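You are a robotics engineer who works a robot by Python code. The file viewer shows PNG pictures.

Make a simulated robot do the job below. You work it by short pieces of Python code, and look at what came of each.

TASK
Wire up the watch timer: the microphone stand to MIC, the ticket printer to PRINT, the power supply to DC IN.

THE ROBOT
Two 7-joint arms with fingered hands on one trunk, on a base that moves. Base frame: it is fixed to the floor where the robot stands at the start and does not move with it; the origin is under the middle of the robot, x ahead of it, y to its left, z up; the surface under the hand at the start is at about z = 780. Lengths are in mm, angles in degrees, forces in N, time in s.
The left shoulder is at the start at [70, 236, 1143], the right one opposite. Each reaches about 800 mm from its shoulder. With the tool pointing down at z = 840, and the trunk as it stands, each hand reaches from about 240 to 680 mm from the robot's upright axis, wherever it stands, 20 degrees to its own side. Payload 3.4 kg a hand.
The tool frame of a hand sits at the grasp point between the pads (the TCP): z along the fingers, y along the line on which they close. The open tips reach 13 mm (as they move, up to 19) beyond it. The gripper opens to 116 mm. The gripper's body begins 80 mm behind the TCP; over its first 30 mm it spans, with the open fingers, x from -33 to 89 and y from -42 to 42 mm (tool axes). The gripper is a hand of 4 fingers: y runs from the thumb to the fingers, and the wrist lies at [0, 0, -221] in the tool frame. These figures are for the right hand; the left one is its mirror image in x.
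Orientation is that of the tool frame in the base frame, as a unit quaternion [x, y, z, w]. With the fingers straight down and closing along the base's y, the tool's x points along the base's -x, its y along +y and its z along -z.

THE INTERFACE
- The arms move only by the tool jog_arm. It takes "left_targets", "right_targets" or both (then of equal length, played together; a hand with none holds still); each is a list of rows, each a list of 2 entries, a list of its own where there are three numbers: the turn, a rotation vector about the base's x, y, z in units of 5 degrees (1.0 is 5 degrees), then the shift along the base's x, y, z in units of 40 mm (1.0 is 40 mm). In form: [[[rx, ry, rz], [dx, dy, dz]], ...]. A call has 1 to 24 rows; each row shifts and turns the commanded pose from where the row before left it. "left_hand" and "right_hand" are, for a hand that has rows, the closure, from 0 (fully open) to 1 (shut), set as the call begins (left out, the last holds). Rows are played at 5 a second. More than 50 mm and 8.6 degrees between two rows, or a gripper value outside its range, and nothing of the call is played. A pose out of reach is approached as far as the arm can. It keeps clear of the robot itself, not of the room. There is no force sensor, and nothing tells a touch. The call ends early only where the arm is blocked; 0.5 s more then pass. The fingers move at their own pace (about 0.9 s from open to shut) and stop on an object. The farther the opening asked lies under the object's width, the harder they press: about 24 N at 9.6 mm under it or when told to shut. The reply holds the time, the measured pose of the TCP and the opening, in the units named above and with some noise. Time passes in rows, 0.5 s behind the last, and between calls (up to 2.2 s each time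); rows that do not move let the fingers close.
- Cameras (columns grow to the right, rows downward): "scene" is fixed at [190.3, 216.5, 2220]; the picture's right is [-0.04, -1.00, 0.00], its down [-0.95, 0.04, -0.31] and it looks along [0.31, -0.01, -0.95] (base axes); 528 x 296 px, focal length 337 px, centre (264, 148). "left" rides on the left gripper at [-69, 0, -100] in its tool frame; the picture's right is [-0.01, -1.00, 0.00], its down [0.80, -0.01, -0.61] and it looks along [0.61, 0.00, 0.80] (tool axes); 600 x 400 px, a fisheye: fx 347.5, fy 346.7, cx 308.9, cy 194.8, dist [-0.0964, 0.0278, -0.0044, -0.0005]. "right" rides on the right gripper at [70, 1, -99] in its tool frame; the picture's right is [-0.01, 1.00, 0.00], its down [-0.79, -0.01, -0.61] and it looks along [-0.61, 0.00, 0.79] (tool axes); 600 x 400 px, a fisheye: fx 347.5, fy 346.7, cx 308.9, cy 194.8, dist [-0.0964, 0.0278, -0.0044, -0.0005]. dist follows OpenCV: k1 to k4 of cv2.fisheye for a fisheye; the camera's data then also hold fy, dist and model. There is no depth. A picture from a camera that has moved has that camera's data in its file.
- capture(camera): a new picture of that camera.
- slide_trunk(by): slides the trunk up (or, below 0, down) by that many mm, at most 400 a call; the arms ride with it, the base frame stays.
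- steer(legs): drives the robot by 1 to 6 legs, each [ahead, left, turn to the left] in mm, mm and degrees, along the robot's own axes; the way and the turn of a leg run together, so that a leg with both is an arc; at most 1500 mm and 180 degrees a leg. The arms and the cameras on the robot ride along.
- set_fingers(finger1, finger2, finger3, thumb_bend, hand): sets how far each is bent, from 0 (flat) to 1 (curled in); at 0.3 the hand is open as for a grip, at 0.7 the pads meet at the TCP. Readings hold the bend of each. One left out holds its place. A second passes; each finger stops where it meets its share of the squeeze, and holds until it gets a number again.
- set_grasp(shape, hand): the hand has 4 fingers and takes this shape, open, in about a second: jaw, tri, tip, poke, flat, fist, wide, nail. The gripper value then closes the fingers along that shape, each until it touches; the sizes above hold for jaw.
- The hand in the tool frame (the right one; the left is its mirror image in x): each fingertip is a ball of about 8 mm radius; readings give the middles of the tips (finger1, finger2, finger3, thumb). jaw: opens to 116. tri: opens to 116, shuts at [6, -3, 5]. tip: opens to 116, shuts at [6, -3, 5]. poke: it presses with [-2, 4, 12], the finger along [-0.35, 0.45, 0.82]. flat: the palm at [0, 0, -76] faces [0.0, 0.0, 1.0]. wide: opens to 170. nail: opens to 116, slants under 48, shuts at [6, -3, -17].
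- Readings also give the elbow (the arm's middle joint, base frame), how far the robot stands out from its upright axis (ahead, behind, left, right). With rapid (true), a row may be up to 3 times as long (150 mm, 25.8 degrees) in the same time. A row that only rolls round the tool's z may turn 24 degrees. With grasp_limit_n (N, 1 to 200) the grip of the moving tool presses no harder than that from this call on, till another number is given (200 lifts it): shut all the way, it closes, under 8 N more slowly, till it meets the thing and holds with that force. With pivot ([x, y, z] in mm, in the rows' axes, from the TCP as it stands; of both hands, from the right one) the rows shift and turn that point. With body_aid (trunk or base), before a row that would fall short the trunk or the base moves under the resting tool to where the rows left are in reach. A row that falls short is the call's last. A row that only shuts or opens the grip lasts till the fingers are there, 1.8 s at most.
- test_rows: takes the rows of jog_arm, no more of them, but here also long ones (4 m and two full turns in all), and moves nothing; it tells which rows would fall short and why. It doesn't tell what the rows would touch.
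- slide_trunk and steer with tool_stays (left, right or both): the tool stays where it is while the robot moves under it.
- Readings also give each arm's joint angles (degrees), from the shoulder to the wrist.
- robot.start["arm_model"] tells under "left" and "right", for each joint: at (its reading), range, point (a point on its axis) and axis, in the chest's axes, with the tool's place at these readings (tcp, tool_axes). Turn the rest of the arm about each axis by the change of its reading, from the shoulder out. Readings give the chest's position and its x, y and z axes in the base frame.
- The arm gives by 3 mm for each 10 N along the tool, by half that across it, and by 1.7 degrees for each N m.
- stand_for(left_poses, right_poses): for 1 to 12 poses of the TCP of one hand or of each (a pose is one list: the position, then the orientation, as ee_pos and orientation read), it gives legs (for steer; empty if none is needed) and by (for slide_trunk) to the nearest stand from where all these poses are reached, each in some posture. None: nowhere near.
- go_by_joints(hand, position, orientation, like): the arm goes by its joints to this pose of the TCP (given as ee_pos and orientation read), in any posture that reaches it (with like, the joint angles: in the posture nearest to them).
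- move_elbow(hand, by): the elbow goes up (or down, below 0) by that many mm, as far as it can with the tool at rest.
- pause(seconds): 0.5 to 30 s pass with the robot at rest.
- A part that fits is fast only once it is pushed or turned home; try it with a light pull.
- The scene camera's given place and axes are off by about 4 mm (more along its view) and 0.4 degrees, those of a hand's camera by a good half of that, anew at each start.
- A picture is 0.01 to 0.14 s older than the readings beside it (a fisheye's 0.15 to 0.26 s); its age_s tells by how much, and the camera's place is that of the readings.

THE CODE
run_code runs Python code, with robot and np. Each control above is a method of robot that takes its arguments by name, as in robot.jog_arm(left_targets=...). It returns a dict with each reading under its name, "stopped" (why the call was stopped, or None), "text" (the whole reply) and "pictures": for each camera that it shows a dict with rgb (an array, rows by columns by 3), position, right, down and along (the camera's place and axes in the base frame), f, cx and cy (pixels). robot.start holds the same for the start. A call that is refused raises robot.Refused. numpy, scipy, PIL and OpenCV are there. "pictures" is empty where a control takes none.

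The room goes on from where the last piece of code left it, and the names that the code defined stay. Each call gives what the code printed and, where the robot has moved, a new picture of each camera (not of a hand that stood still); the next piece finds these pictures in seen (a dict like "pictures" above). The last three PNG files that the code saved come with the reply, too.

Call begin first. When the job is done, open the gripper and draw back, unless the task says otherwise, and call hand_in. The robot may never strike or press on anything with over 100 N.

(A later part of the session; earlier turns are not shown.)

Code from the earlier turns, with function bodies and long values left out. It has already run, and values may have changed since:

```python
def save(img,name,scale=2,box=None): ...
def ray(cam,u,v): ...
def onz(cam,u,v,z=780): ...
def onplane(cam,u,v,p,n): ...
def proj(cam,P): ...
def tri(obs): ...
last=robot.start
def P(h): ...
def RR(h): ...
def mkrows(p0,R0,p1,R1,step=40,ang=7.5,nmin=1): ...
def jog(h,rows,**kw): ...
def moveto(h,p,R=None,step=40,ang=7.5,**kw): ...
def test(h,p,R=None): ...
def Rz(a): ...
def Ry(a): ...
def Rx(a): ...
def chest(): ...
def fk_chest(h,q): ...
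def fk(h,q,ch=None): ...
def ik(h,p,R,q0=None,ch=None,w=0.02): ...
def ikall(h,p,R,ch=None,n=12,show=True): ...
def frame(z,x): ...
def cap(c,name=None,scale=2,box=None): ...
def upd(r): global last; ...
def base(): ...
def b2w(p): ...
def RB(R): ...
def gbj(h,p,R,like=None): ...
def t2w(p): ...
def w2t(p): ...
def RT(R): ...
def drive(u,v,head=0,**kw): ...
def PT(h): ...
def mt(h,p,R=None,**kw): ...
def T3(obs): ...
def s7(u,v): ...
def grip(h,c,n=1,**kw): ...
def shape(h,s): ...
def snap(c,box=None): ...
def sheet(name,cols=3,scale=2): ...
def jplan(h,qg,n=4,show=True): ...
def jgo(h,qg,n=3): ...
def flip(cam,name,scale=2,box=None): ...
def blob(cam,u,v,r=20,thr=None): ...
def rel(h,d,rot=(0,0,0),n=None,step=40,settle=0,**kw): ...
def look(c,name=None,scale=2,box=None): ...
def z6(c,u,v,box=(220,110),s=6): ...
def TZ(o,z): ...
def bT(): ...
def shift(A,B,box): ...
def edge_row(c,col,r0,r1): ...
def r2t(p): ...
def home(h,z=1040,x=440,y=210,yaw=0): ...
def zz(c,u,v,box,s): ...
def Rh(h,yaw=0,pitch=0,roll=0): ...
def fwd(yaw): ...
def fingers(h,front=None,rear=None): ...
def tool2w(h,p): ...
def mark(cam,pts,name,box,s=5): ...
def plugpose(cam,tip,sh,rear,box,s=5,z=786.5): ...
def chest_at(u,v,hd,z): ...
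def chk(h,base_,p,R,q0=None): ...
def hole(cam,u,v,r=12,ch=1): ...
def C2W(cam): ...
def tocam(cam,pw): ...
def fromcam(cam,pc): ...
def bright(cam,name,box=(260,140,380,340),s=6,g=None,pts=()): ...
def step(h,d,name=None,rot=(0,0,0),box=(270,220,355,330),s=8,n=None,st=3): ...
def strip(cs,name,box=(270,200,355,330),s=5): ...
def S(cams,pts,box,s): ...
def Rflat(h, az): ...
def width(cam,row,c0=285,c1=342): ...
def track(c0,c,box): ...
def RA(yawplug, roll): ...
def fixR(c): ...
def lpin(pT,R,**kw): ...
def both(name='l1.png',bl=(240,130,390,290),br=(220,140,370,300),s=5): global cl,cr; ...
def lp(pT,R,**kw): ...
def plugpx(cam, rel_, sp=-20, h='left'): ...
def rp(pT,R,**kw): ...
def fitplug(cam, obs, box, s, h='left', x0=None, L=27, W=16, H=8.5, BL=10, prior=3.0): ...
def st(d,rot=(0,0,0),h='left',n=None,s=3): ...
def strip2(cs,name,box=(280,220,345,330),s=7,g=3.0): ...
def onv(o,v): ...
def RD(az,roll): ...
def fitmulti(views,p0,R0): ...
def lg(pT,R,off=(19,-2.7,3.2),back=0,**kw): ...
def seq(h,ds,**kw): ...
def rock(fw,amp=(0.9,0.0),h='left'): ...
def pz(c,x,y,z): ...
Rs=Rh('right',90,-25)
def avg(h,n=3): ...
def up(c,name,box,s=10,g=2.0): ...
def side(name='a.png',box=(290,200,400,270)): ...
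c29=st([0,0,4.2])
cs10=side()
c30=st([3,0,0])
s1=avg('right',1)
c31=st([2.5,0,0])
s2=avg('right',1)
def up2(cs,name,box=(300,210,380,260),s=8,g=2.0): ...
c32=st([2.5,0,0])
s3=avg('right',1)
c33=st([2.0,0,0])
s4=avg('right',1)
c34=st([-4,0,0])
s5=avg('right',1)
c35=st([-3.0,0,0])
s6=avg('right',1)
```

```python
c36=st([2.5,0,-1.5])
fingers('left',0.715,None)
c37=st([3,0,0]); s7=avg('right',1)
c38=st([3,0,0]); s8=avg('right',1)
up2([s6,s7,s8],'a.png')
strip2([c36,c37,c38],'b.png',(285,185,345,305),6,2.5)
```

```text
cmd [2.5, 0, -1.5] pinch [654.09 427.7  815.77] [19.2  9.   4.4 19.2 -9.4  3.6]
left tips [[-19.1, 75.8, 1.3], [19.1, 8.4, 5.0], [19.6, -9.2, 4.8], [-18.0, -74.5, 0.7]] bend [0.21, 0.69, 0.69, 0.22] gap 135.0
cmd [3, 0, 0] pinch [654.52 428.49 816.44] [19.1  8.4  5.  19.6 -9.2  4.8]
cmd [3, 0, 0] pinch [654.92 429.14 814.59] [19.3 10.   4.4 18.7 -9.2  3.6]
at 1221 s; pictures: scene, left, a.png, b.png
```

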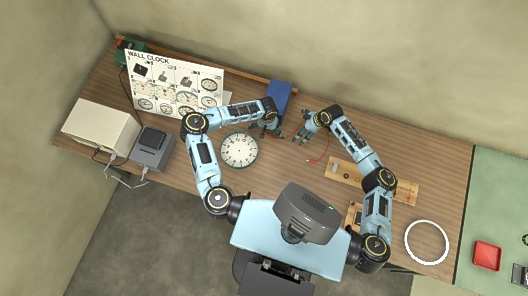

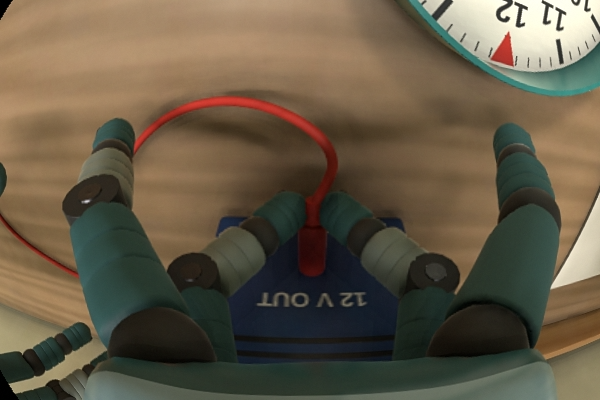

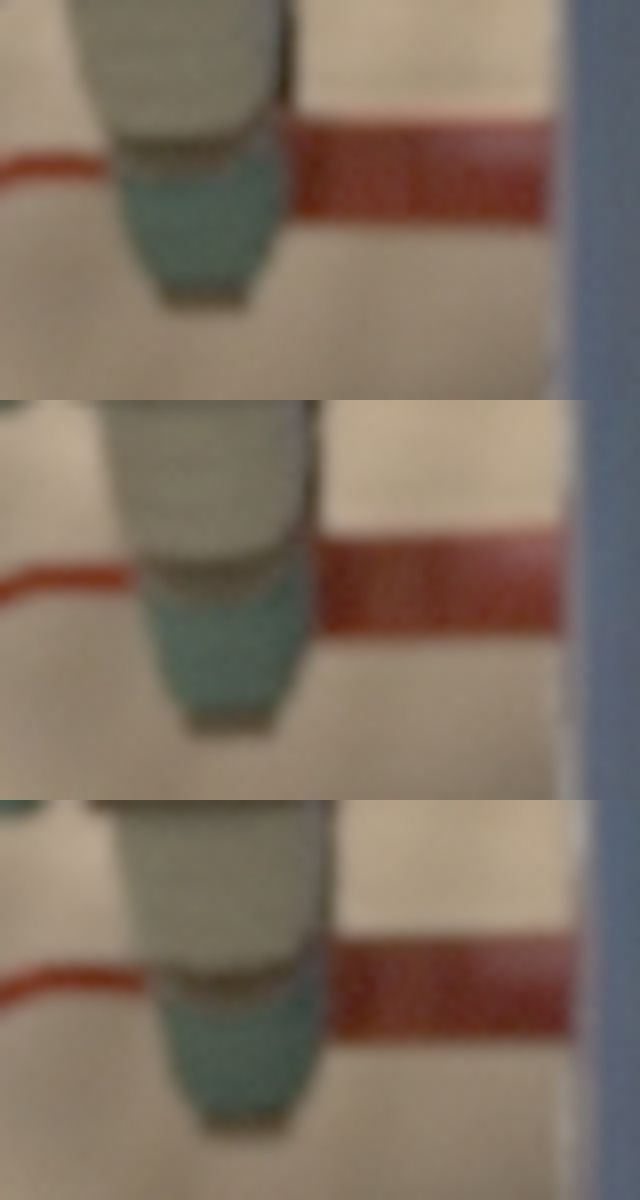

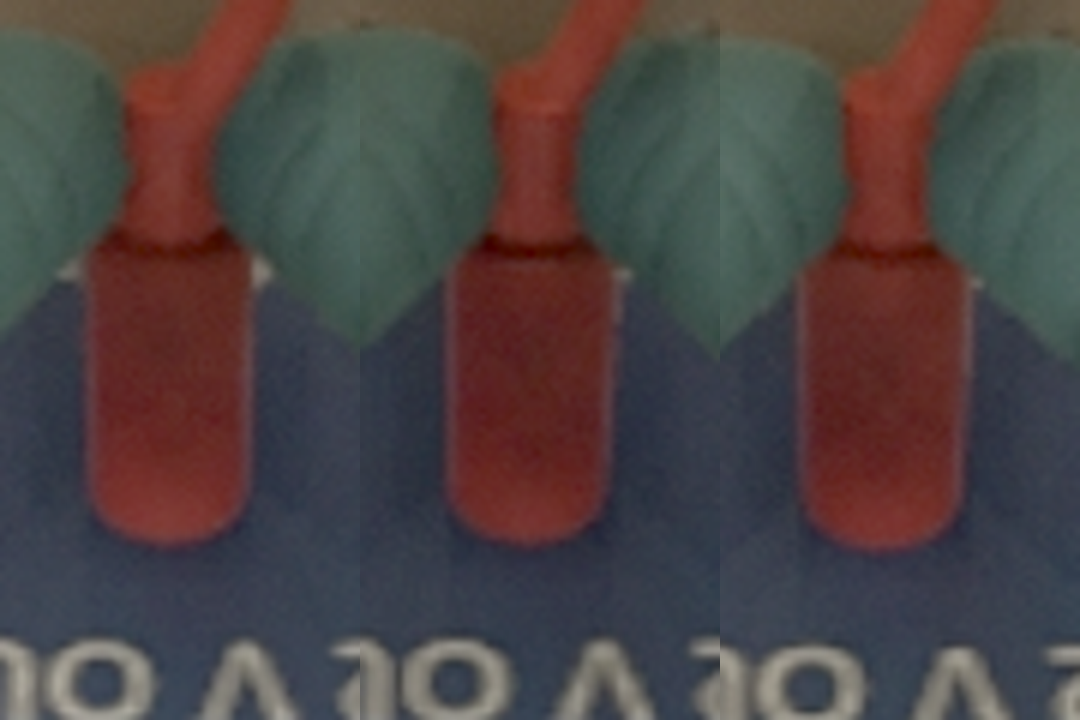

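```python
st([-5,0,1])
fingers('left',0.58,None)
rel('left',[-6,0,0]); rel('left',[0,0,60]); rel('left',[-20,60,80])
s9=side('a.png')
mt('right',[660,230,940],Rs)
mt('right',[560,215,900],Rh('right',0))
cr=look('right')
```

```text
cmd [-5, 0, 1] pinch [654.92 429.18 817.27] [19.3 10.   4.4 18.7 -9.2  3.6]
left tips [[-19.1, 75.8, 1.3], [19.1, 25.6, 4.4], [18.8, -25.0, 4.1], [-18.0, -74.5, 0.7]] bend [0.21, 0.58, 0.58, 0.22] gap 135.0
right T [659.   227.19 940.9 ] err [-1.   -2.81  0.9 ] ang 0.32 j [68.2, 23.0, -67.7, 86.6, 81.8, -80.0, -122.5] elbowT [ 470.89 -103.97 1090.6 ]
right T [560.4  215.24 898.6 ] err [ 0.4   0.24 -1.4 ] ang 0.43 j [65.1, 16.8, -74.5, 101.0, 67.7, -101.1, -11.1] elbowT [ 472.71  -77.54 1071.  ]
at 1231 s; pictures: scene, right, left, a.png
```

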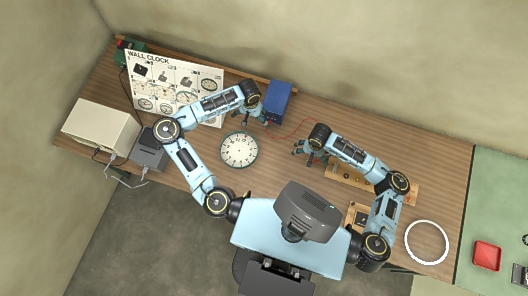

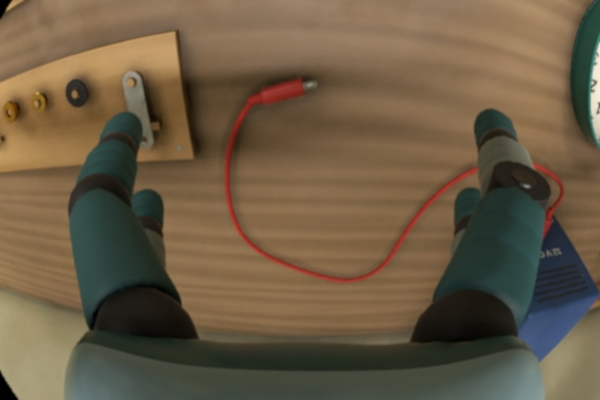

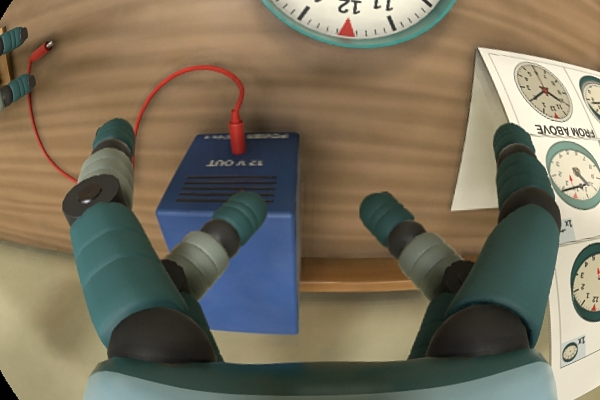

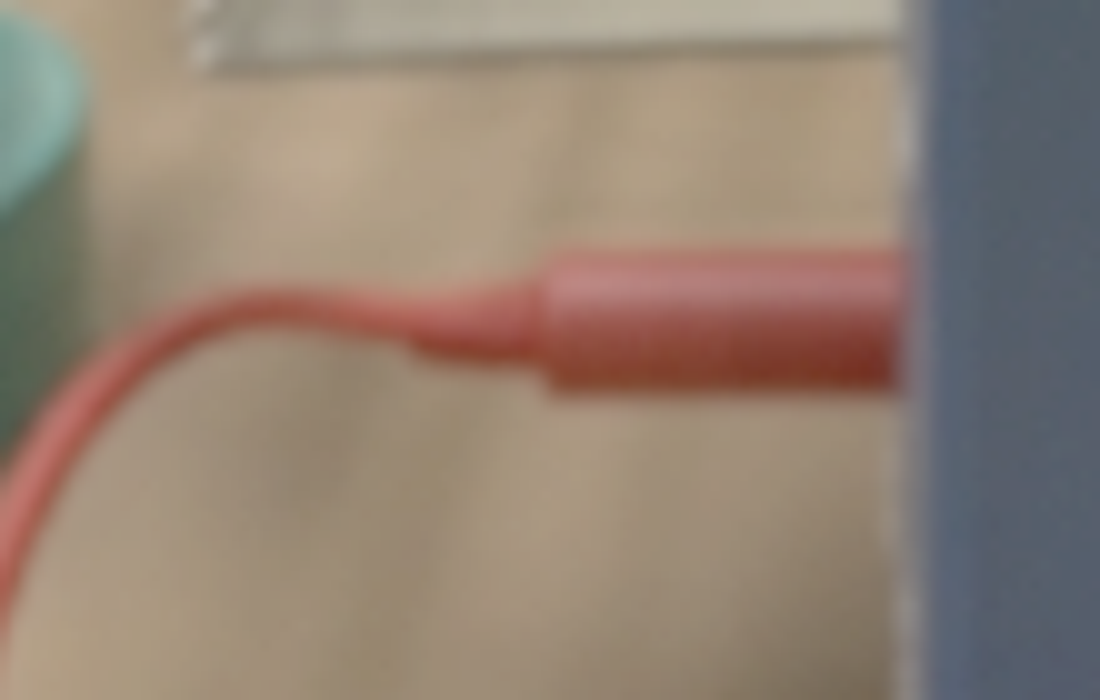

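```python
bright(cr,'a.png',(235,65,335,125),10)
cl=seen['left']; bright(cl,'b.png',(15,25,75,85),12)
crB=cr; clB=cl
shape('right','nail')
for c in (0.5,0.6,0.7,0.8,0.9):
    grip('right',c)
    print(c,last['right_finger_gap'],last['right_fingertips'],last['right_bend'])
cr2=cap('right')
```

```text
right nail gap 116.0 tips [[19.1, 65.8, 4.8], [-19.8, 67.1, 5.6], [-19.4, -66.0, 5.0], [18.4, -66.0, 5.3]]
right nail c 0.5 gap 57.9 tips [[19.2, 35.5, -7.1], [-19.2, 36.3, -7.8], [-19.1, -35.9, -6.1], [17.7, -37.2, -8.3]] bend [0.51, 0.51, 0.51, 0.48]
0.5 57.9 [[19.2, 35.5, -7.1], [-19.2, 36.3, -7.8], [-19.1, -35.9, -6.1], [17.7, -37.2, -8.3]] [0.51, 0.51, 0.51, 0.48]
right nail c 0.6 gap 46.8 tips [[18.8, 27.6, -13.0], [-19.6, 28.0, -13.7], [-19.5, -28.2, -12.6], [19.3, -27.7, -13.9]] bend [0.58, 0.58, 0.58, 0.48]
0.6 46.8 [[18.8, 27.6, -13.0], [-19.6, 28.0, -13.7], [-19.5, -28.2, -12.6], [19.3, -27.7, -13.9]] [0.58, 0.58, 0.58, 0.48]
right nail c 0.7 gap 34.1 tips [[18.5, 25.6, -17.0], [-18.1, 25.2, -16.7], [-18.5, -24.8, -17.4], [19.0, -24.7, -16.9]] bend [0.62, 0.62, 0.62, 0.48]
0.7 34.1 [[18.5, 25.6, -17.0], [-18.1, 25.2, -16.7], [-18.5, -24.8, -17.4], [19.0, -24.7, -16.9]] [0.62, 0.62, 0.62, 0.48]
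right nail c 0.8 gap 23.4 tips [[18.9, 19.4, -17.4], [-19.0, 19.9, -18.0], [-19.0, -20.2, -17.6], [18.8, -20.1, -16.7]] bend [0.67, 0.67, 0.66, 0.48]
0.8 23.4 [[18.9, 19.4, -17.4], [-19.0, 19.9, -18.0], [-19.0, -20.2, -17.6], [18.8, -20.1, -16.7]] [0.67, 0.67, 0.66, 0.48]
right nail c 0.9 gap 12.7 tips [[18.9, 13.7, -18.6], [-18.9, 14.2, -17.5], [-19.4, -13.9, -17.9], [19.3, -14.1, -18.0]] bend [0.72, 0.72, 0.72, 0.48]
0.9 12.7 [[18.9, 13.7, -18.6], [-18.9, 14.2, -17.5], [-19.4, -13.9, -17.9], [19.3, -14.1, -18.0]] [0.72, 0.72, 0.72, 0.48]
at 1237 s; pictures: scene, right, a.png, b.png
```

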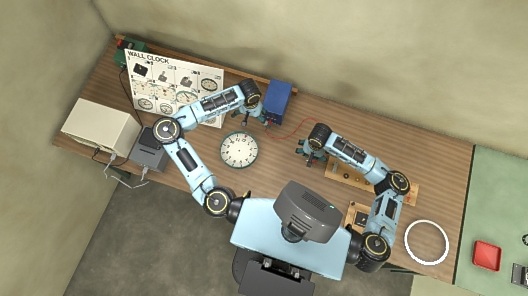

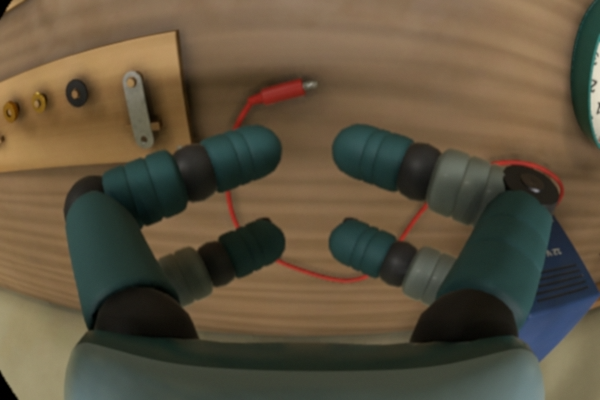

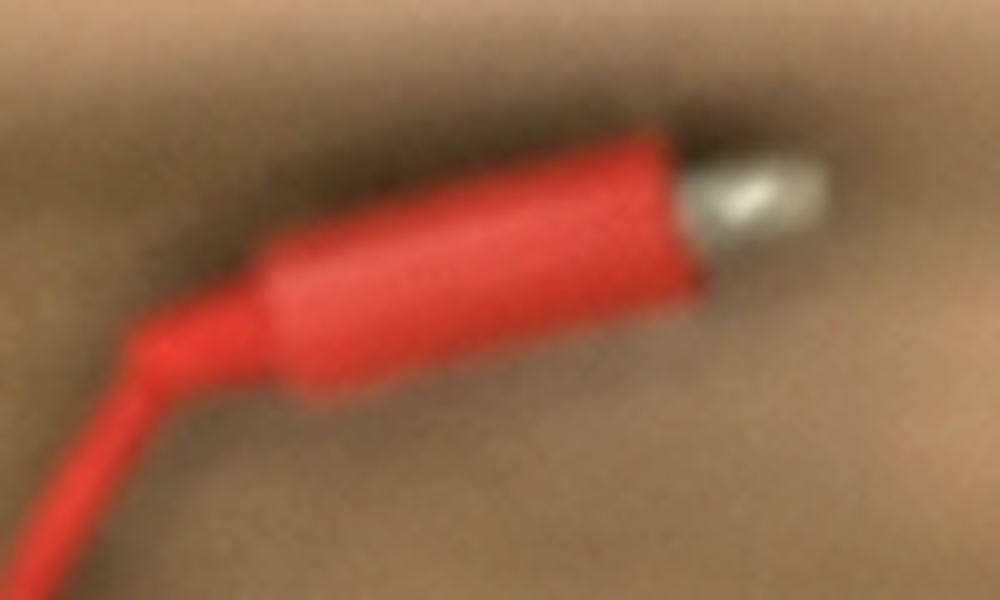

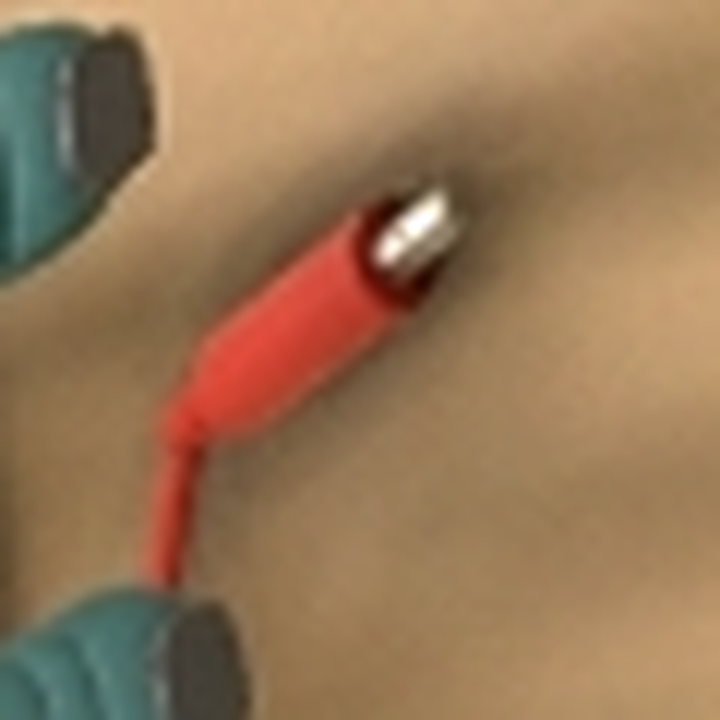

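```python
grip('right',0.68)
for nm,(a,b) in dict(tip=((317.5,84.2),(51.5,42.5)),sh=((303.5,86.2),(47.9,46.4)),rear=((263.5,97.2),None),rel=((249,100.8),(30.4,60.4))).items():
    print(nm,'raw',pz(crB,*a,786),'fix',pz(fixR(crB),*a,786), pz(clB,*b,786) if b else '')
for px in [(240,118),(232,140),(228,180)]: print(px,pz(fixR(crB),*px,783))
for px in [(177,31),(194,157)]: print('tray',pz(fixR(crB),*px,795))
```

```text
right nail c 0.68 gap 36.9 tips [[19.2, 25.7, -17.1], [-19.0, 26.3, -16.0], [-18.9, -25.6, -16.2], [18.9, -25.6, -16.1]] bend [0.61, 0.61, 0.61, 0.48]
tip raw [564.1  222.11 786.  ] fix [567.44 224.12 786.  ] [568.5 224.8 786. ]
sh raw [565.39 213.12 786.  ] fix [568.74 215.05 786.  ] [571.44 218.01 786.  ]
rear raw [572.33 186.8  786.  ] fix [575.74 188.48 786.  ] 
rel raw [574.41 176.94 786.  ] fix [577.85 178.52 786.  ] [580.28 183.13 786.  ]
(240, 118) [591.74 170.45 783.  ]
(232, 140) [609.   162.63 783.  ]
(228, 180) [644.13 154.7  783.  ]
tray [521.39 137.4  795.  ]
tray [614.93 135.34 795.  ]
at 1238 s; pictures: scene, right
```

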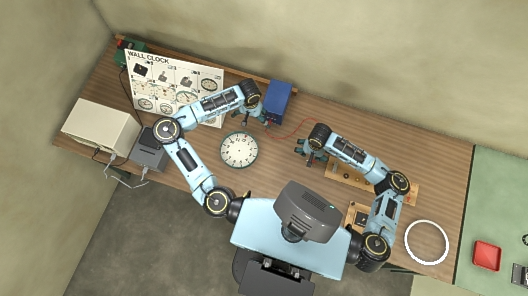

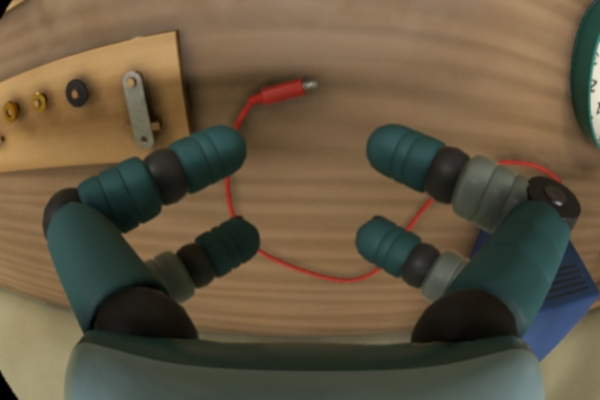

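```python
RN=Rh('right',-75)
test('right',t2w([576,189.4,815]),RT(RN))
mt('right',[576,189.4,880],RN)
mt('right',[576,189.4,800],RN)
cr3=look('right')
print(last['right_joint angles'])
```

```text
every row is in reach
right fingertips at the last pose, as now bent (base frame): [[634.0, -8.0, 833.0], [630.0, -46.0, 832.0], [578.0, -41.0, 832.0], [582.0, -3.0, 832.0]]
right T [575.53 190.9  880.  ] err [-0.47  1.5   0.  ] ang 0.16 j [58.2, 19.2, -69.2, 100.3, 61.3, -103.0, 57.1] elbowT [ 457.04  -89.3  1049.4 ]
right T [573.98 188.5  798.7 ] err [-2.02 -0.9  -1.3 ] ang 0.42 j [52.6, 19.4, -75.1, 94.0, 55.0, -93.0, 53.9] elbowT [ 443.27  -86.47 1024.4 ]
[52.6, 19.5, -75.1, 94.2, 55.0, -92.9, 54.0]
at 1242 s; pictures: scene, right
```

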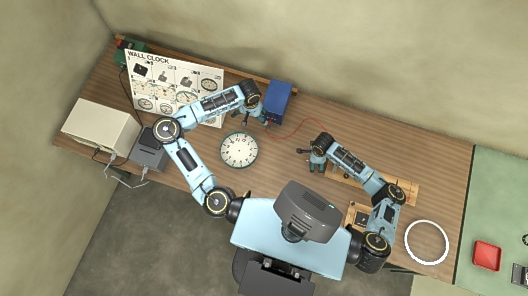

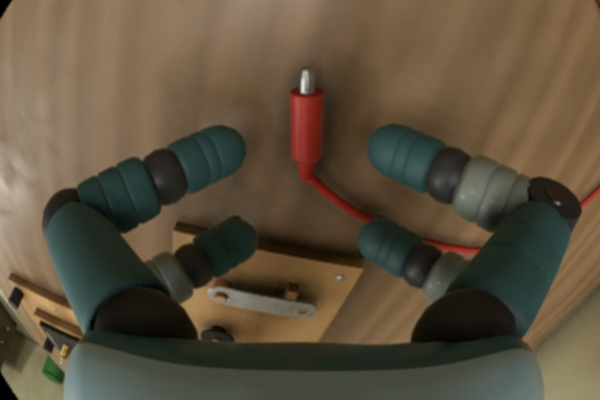

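```python
def w2tool(h,pw): return RR(h).inv().apply(np.array(pw)-P(h))
cf=fixR(cr3)
for nm,px,z in [('tip',(307,71),786),('sh',(307,93),786),('rear',(307,158),786),('rel',(307,177),786),('c1',(330,195),784),('c2',(355,212),783),('c3',(375,221),783),('c4',(430,241),783)]:
    print(nm,w2tool('right',onz(cf,*px,z)).round(1), w2tool('right',onz(cr3,*px,z)).round(1))
for t in last['right_fingertips']:
    print(t, proj(cf,tool2w('right',t)), proj(cr3,tool2w('right',t)))
```

```text
tip [33.1  1.9 12.9] [36.3 -0.1 12.9]
sh [24.7  1.8 13. ] [28.  -0.2 13. ]
rear [-2.7  1.5 13. ] [ 1.2 -0.5 13. ]
rel [-11.7   1.4  13. ] [-7.7 -0.6 13. ]
c1 [-22.6  11.1  15. ] [-18.4   9.   15. ]
c2 [-33.2  22.8  16. ] [-28.8  20.5  16. ]
c3 [-38.9  32.7  16. ] [-34.4  30.2  16. ]
c4 [-53.8  64.1  16. ] [-49.1  61.1  16. ]
[19.2, 25.7, -17.1] [389.36 147.71] [396.19 159.08]
[-19.0, 26.3, -16.0] [376.6  239.19] [381.75 248.05]
[-18.9, -25.6, -16.2] [232.34 240.31] [237.91 249.42]
[18.9, -25.6, -16.1] [214.51 148.9 ] [220.6  159.76]
at 1242 s; pictures: none, as the robot has not moved
```

```python
d=fwd(-75)*1.0
rel('right',[d[0],d[1],-17])
for i in range(5):
    rel('right',[0,0,-2.5]); 
    print(PT('right'), [t[2] for t in last['right_fingertips']])
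    if PT('right')[2]<771.5: break
cr4=cap('right')
```

```text
[575.19 188.96 781.  ] [-17.1, -16.0, -16.2, -16.1]
[576.15 188.68 777.9 ] [-17.1, -16.0, -16.2, -16.1]
[575.91 187.63 775.9 ] [-17.1, -16.0, -16.2, -16.1]
[574.87 189.26 775.  ] [-17.1, -16.0, -16.2, -16.1]
[574.5  188.81 772.8 ] [-17.1, -17.8, -16.5, -16.7]
at 1245 s; pictures: scene, right
```

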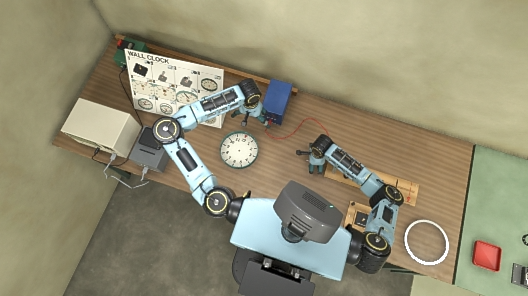

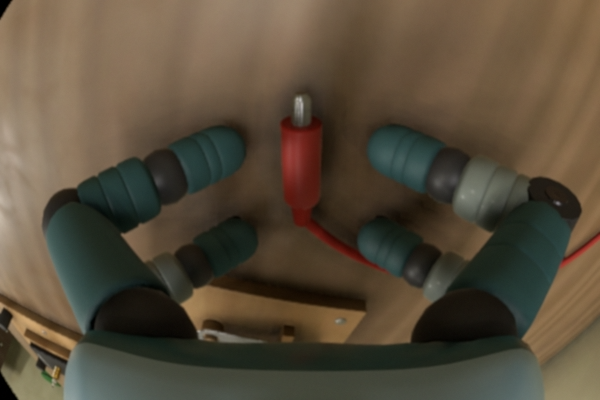

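```python
d=fwd(15)*-1.0
rel('right',[d[0],d[1],-1.2]); print(PT('right'))
r=robot.jog_arm(right_targets=[[[0,0,0],[0,0,0]]]*2,right_hand=1.0,grasp_limit_n=5); upd(r)
print(last['right_finger_gap'],last['right_fingertips'],last['right_bend'],PT('right'))
cr5=look('right')
print(last['right_finger_gap'],last['right_fingertips'])
```

```text
[574.5  188.81 772.8 ]
13.2 [[20.0, 14.4, -18.3], [-19.4, 13.9, -18.6], [-19.1, -15.0, -17.8], [18.9, -13.1, -17.5]] [0.71, 0.71, 0.71, 0.48] [575.65 186.89 771.  ]
6.5 [[18.6, 14.0, -17.4], [-19.3, 9.0, -16.9], [-18.7, -8.3, -16.8], [18.2, -12.2, -16.7]]
at 1247 s; pictures: scene, right
```

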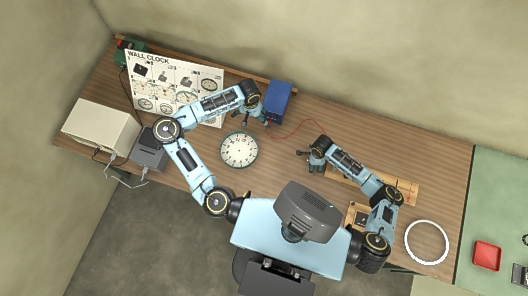

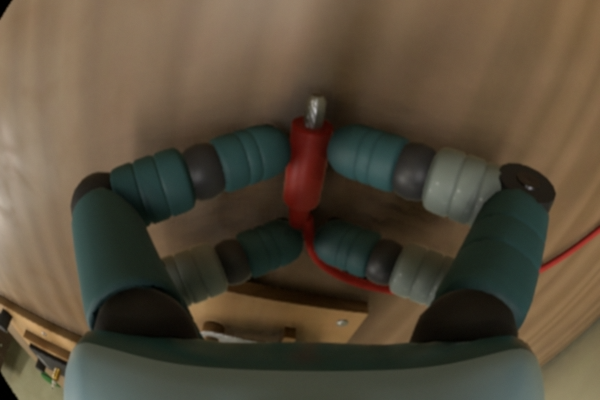

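```python
rel('right',[0,0,48],step=8)
cr6=look('right')
print(last['right_finger_gap'],last['right_fingertips'],PT('right'))
cl=cap('left')
print(proj(cl,tool2w('right',[19,0,-17])))
bright(cr6,'a.png',(240,80,380,300),4)
```

```text
4.4 [[19.3, 12.3, -17.1], [-19.4, 7.3, -17.4], [-18.8, -6.6, -16.7], [18.2, -10.6, -18.3]] [572.86 184.66 816.5 ]
[11.73 61.35]
at 1250 s; pictures: scene, right, a.png
```

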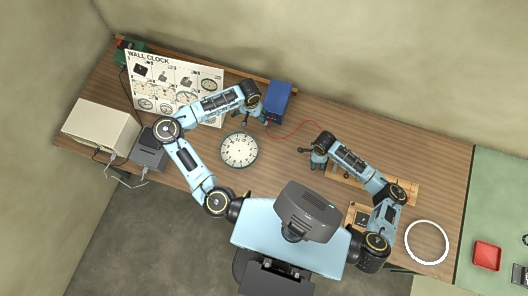

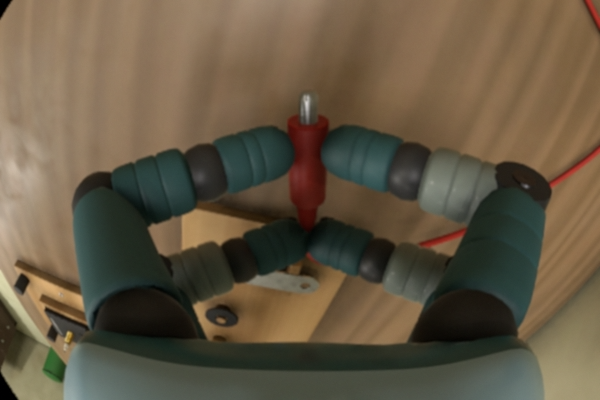

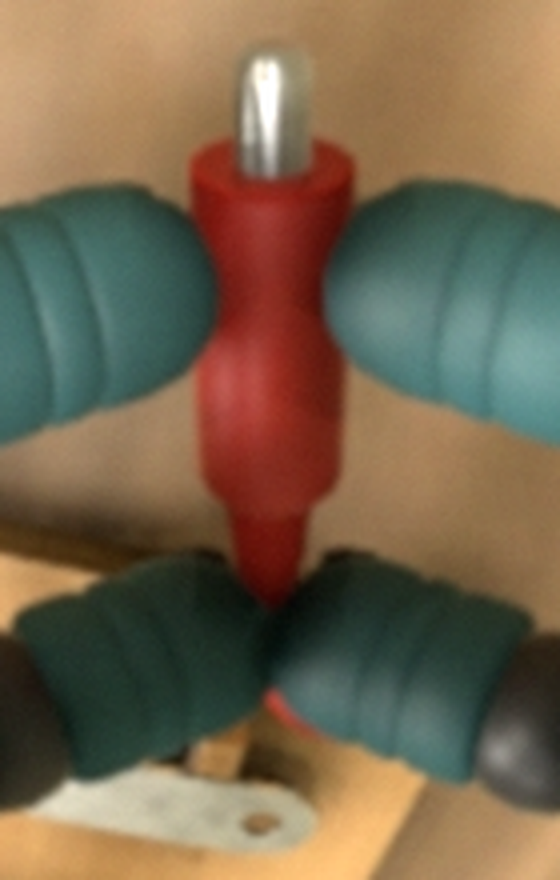

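```python
rel('right',[0,10,60],step=15)
print(last['right_fingertips'])
RLv=Rh('left',-75,-45)
test('left',t2w([540,325,885]),RT(RLv))
print(last['left_joint angles'])
```

```text
[[19.3, 12.3, -17.1], [-19.4, 7.3, -17.4], [-18.8, -6.6, -16.7], [18.2, -10.6, -18.3]]
every row is in reach
left fingertips at the last pose, as now bent (base frame): [[547.0, 135.0, 868.0], [593.0, 101.0, 893.0], [644.0, 96.0, 893.0], [696.0, 120.0, 870.0]]
[102.2, 62.7, -102.9, 107.9, 94.6, -86.1, -44.9]
at 1251 s; pictures: scene, right
```

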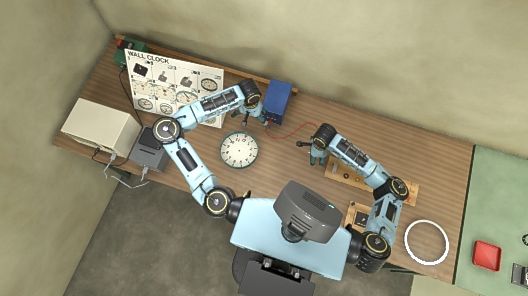

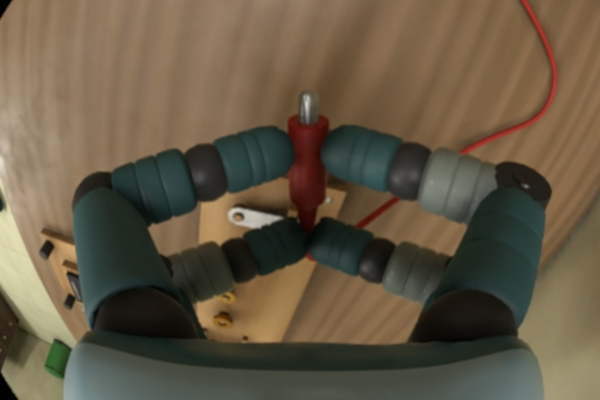

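```python
mt('left',[545,400,940],RLv)
mt('left',[541,320,880],RLv)
cl=look('left')
q=proj(cl,tool2w('right',[19,0,-17])); print(q)
up(cl,'a.png',(int(q[0])-50,int(q[1])-35,int(q[0])+50,int(q[1])+35),11)
print(last['right_fingertips'])
```

```text
left T [545.48 401.6  938.4 ] err [ 0.48  1.6  -1.6 ] ang 0.36 j [85.6, 87.8, -102.5, 127.6, 114.4, -42.9, -143.1] elbowT [ 262.16  721.36 1171.4 ]
left T [544.27 317.28 878.1 ] err [ 3.27 -2.72 -1.9 ] ang 0.36 j [86.8, 70.1, -115.1, 127.0, 94.6, -26.6, -121.3] elbowT [ 340.78  695.79 1153.6 ]
[305.35 232.43]
[[19.3, 12.3, -17.1], [-19.4, 7.3, -17.4], [-18.8, -6.6, -16.7], [18.2, -10.6, -18.3]]
at 1256 s; pictures: scene, left, a.png
```

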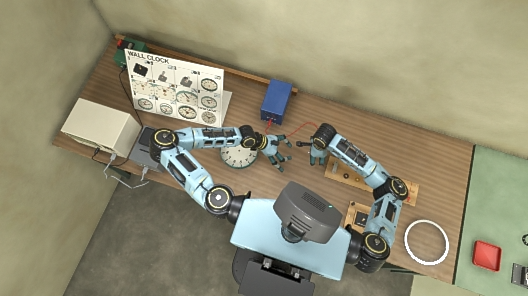

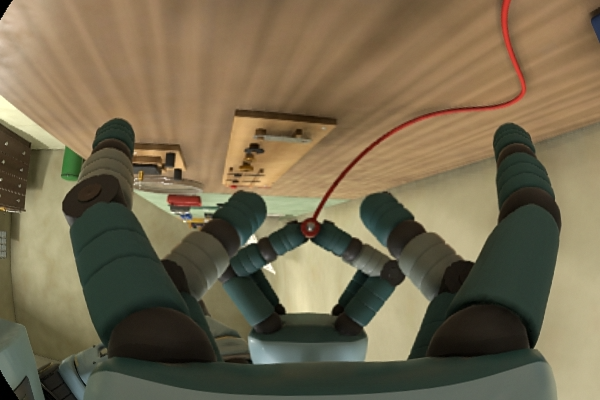

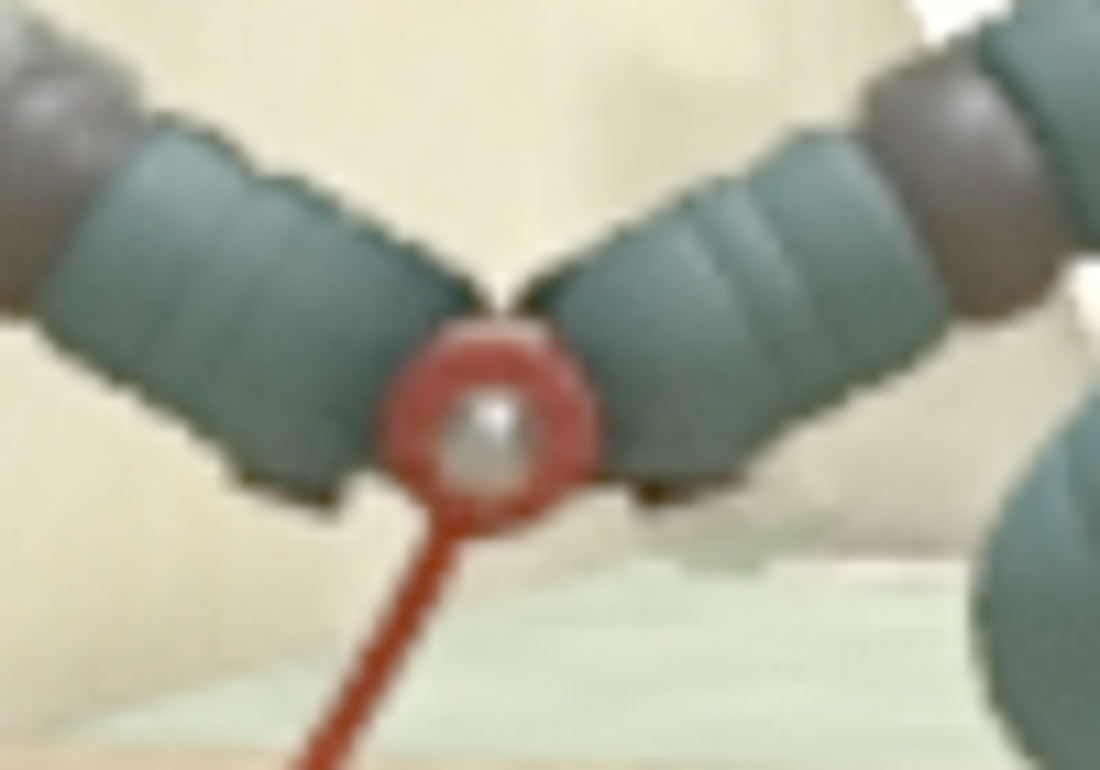

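```python
cA=cl
for i in range(2):
    upd(robot.pause(seconds=10)); print(last['right_fingertips'])
cl=cap('left')
b=(int(q[0])-40,int(q[1])-20,int(q[0])+40,int(q[1])+20)
up2([cA,cl],'a.png',b,12)
```

```text
[[19.3, 12.3, -17.1], [-19.4, 7.3, -17.4], [-18.8, -6.6, -16.7], [18.2, -10.6, -18.3]]
[[19.3, 12.3, -17.1], [-19.4, 7.3, -17.4], [-18.8, -6.6, -16.7], [18.2, -10.6, -18.3]]
at 1276 s; pictures: scene, a.png
```

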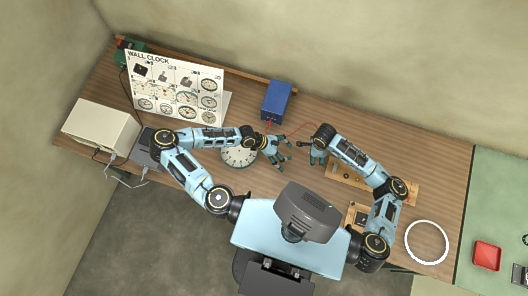

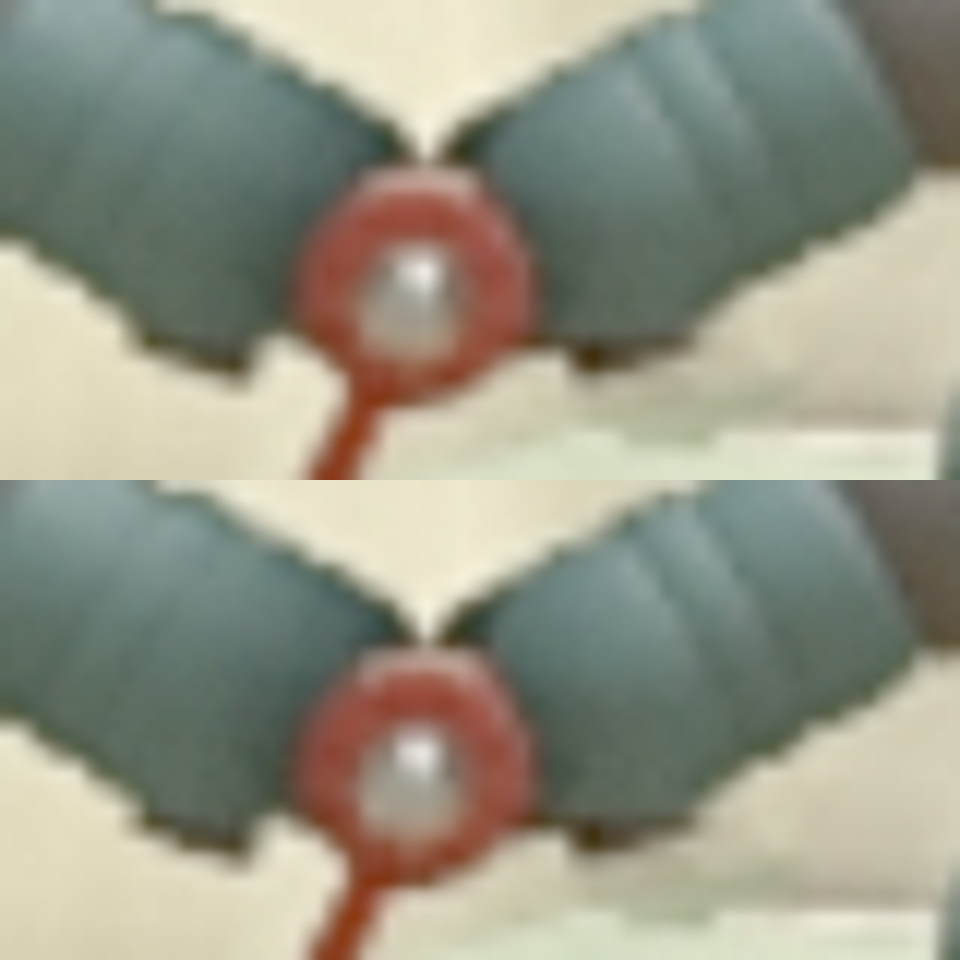

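```python
pts=[(249,101,786),(240,118,784),(232,140,783),(228,180,783),(232,215,783),(250,245,783),(290,267,783),(330,279,783),(355,279,783),(380,268,783),(400,242,783),(425,207,783),(450,184,784),(475,171,786),(510,165,795),(540,168,806),(560,180,815),(558,198,819)]
Q=np.array([pz(fixR(crB),*p) for p in pts]+[[652,431,819]])
print(Q.round(0).tolist()); print(np.linalg.norm(np.diff(Q,axis=0),axis=1).sum())
print(last['trunk travel left (down, up)'], last['chest position'], last['stands out'])
mt('left',[560,430,960],RLv)
mt('left',[640,431,990],Rh('left',0.8))
shape('left','jaw')
cl=look('left')
```

```text
[[578.0, 179.0, 786.0], [591.0, 171.0, 784.0], [609.0, 163.0, 783.0], [644.0, 155.0, 783.0], [680.0, 153.0, 783.0], [716.0, 164.0, 783.0], [746.0, 198.0, 783.0], [766.0, 237.0, 783.0], [767.0, 262.0, 783.0], [752.0, 286.0, 783.0], [716.0, 300.0, 783.0], [675.0, 316.0, 783.0], [650.0, 334.0, 784.0], [635.0, 354.0, 786.0], [623.0, 382.0, 795.0], [618.0, 409.0, 806.0], [623.0, 431.0, 815.0], [640.0, 434.0, 819.0], [652.0, 431.0, 819.0]]
541.983157570504
[-681.0, 259.0] [223.6, 145.3, 1174.3] [489.0, 263.0, 555.0, 359.0]
left T [554.62 430.14 961.2 ] err [-5.38  0.14  1.2 ] ang 0.15 j [92.3, 90.7, -103.0, 124.3, 120.6, -50.5, -146.9] elbowT [ 249.68  722.44 1168.9 ]
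left T [641.43 433.39 989.7 ] err [ 1.43  2.39 -0.3 ] ang 0.52 j [105.5, 49.5, -102.7, 99.6, 99.5, -87.9, -40.2] elbowT [ 416.57  641.38 1223.  ]
left jaw gap 114.5 tips [[-19.3, 66.2, 4.2], [18.7, 65.5, 5.0], [19.0, -66.5, 4.1], [-18.2, -65.2, 4.0]]
at 1282 s; pictures: scene, left
```

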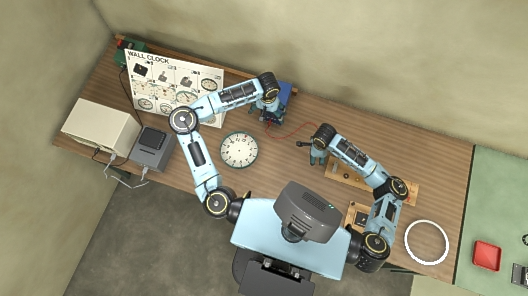

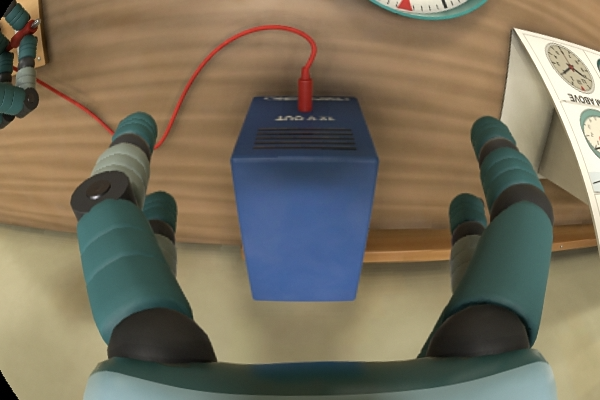

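```python
C=np.array([pz(cl,*p,900) for p in [(231,158),(378,159),(356,300),(253,300)]]); print(C.round(1), C.mean(0))
test('left',t2w([767,431,869]),RT(Rh('left',0.8)))
for k,(b,p,y) in dict(a=((60,208,0),(470,431,869),0),b=((60,208,0),(470,660,869),0),c=((30,760,0),(590,1212,869),-20),d=((30,760,0),(440,1212,869),-20)).items():
    try: chk('left',(*b,1174),p,Rh('left',y))
    except Exception as e: print(k,e)
```

```text
[[690.1 384.  900. ]
 [689.1 479.7 900. ]
 [844.6 483.5 900. ]
 [846.7 385.2 900. ]] [767.62 433.1  900.  ]
every row is in reach
left fingertips at the last pose, as now bent (base frame): [[829.0, 78.0, 864.0], [865.0, 65.0, 865.0], [910.0, 189.0, 865.0], [875.0, 201.0, 865.0]]
left (60, 208, 0, 1174) (470, 431, 869) q [ 77.  60. -90. 116.  79. -82. -33.] err 0.0 mg 28 elbow [ 284.  668. 1137.]
left (60, 208, 0, 1174) (470, 660, 869) q [ 52.  84. -64. 101.  84. -79. -74.] err 0.0 mg 36 elbow [ 176.  715. 1151.]
left (30, 760, 0, 1174) (590, 1212, 869) q [  76.   50.  -82.   52.   84.  -83. -109.] err 0.0 mg 32 elbow [ 289. 1189. 1131.]
left (30, 760, 0, 1174) (440, 1212, 869) q [ 52.  84. -64. 101.  84. -79. -94.] err 0.0 mg 36 elbow [ 146. 1267. 1151.]
at 1282 s; pictures: scene
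```

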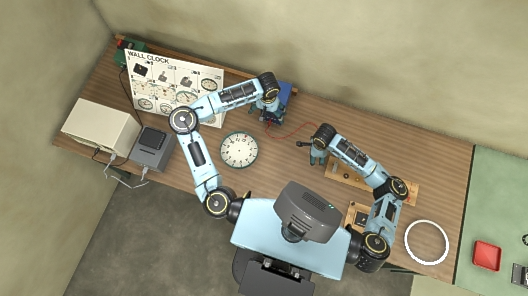

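```python
RP=Rh('left',0.8)
rel('right',[0,10,-40],step=15)
mt('left',[767,429.5,960],RP)
mt('left',[767,429.5,915],RP)
cl=look('left')
```

```text
left T [767.81 427.7  960.3 ] err [ 0.81 -1.8   0.3 ] ang 0.19 j [96.7, 25.6, -101.5, 54.1, 100.0, -86.6, -61.6] elbowT [ 481.72  546.21 1197.4 ]
left T [765.23 428.33 915.6 ] err [-1.77 -1.17  0.6 ] ang 0.5 j [91.4, 25.6, -102.0, 54.0, 97.8, -81.4, -61.9] elbowT [ 484.57  543.76 1182.8 ]
at 1287 s; pictures: scene, right, left
```

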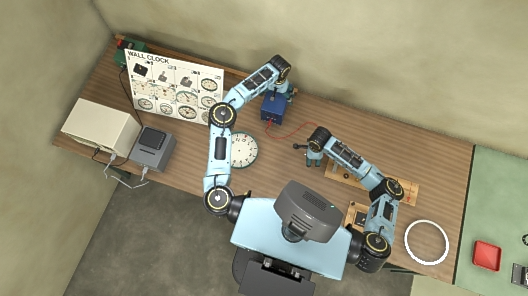

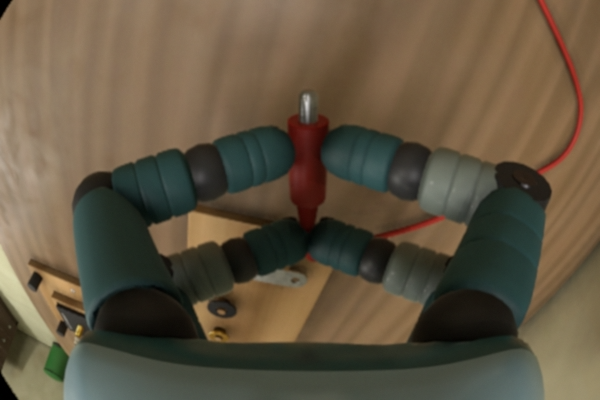

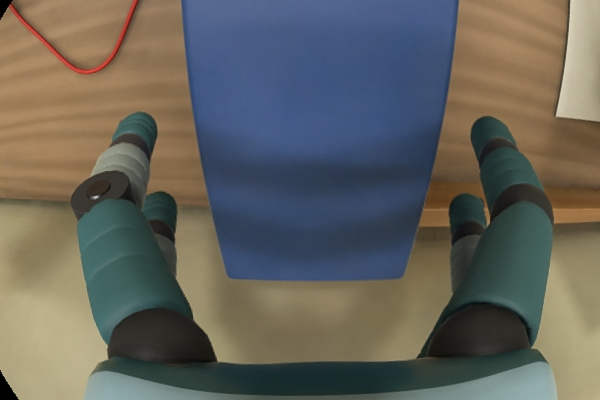

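```python
mt('left',[767,431,869],RP)
r=robot.jog_arm(left_targets=[[[0,0,0],[0,0,0]]]*3,left_hand=1.0,grasp_limit_n=200); upd(r)
upd(robot.pause(seconds=1.0))
print(last['left_finger_gap'],last['left_fingertips'],PT('left'))
print(last['right_fingertips'])
cr=cap('right'); cl=cap('left')
```

```text
left T [769.31 429.97 871.3 ] err [ 2.31 -1.03  2.3 ] ang 0.43 j [86.2, 23.8, -101.7, 49.8, 95.9, -77.2, -63.5] elbowT [ 484.88  535.54 1157.4 ]
107.3 [[-18.9, 58.4, 5.7], [18.4, 59.8, 6.0], [19.4, -57.2, 5.8], [-18.0, -58.5, 6.1]] [769.36 429.56 871.  ]
[[19.3, 12.3, -17.1], [-19.4, 7.3, -17.4], [-18.8, -6.6, -16.7], [18.2, -10.6, -18.3]]
at 1290 s; pictures: scene, left
```

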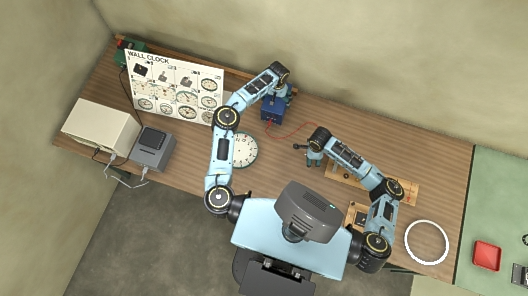

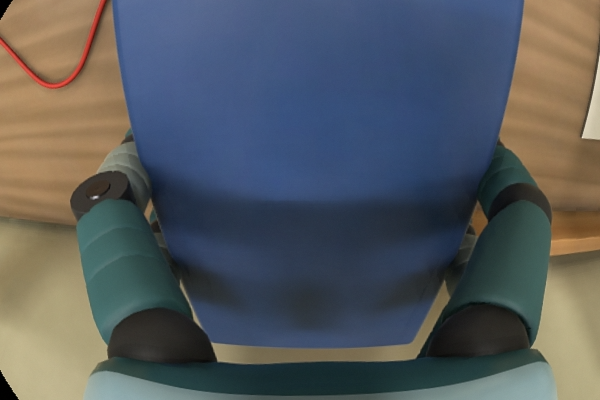

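```python
clG=cl
upd(robot.slide_trunk(by=45)); 
print(PT('left'),last['left_finger_gap'],last['left_fingertips'], (RR('left')*RT(RP).inv()).as_rotvec(degrees=True))
cl=look('left')
```

```text
[770.63 434.42 913.6 ] 107.4 [[-18.9, 58.4, 5.7], [18.4, 59.8, 6.0], [19.4, -57.2, 5.8], [-18.0, -58.5, 6.1]] [-0.13 -0.09 -0.01]
at 1292 s; pictures: scene, right, left
```

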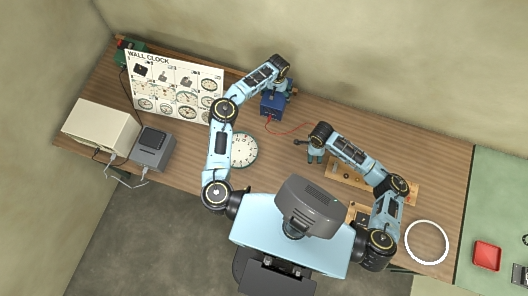

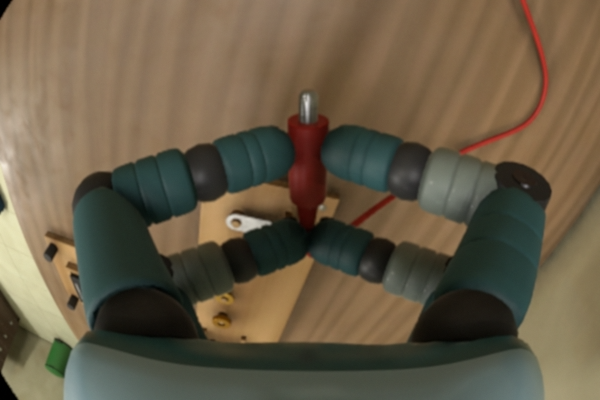

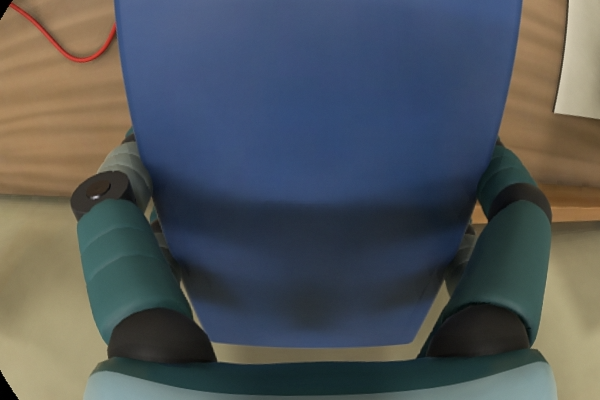

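```python
upd(robot.slide_trunk(by=180))
print(PT('left'),PT('right'),last['left_finger_gap'],last['right_fingertips'])
mt('right',[540,130,1100],Rh('right',45),step=12,ang=5)
print(last['right_fingertips'],last['trunk travel left (down, up)'])
cr=look('right')
```

```text
[ 772.96  433.05 1093.  ] [ 577.68  207.63 1061.1 ] 107.4 [[19.3, 12.3, -17.1], [-19.4, 7.3, -17.4], [-18.8, -6.6, -16.7], [18.2, -10.6, -18.3]]
right T [ 538.29  129.68 1100.9 ] err [-1.71 -0.32  0.9 ] ang 0.61 j [67.0, 36.8, -81.4, 117.1, 71.3, -93.5, -56.2] elbowT [ 443.69 -161.2  1314.4 ]
[[19.3, 12.3, -17.1], [-19.4, 7.3, -17.4], [-18.8, -6.6, -16.7], [18.2, -10.6, -18.3]] [-912.0, 28.0]
at 1301 s; pictures: scene, right, left
```

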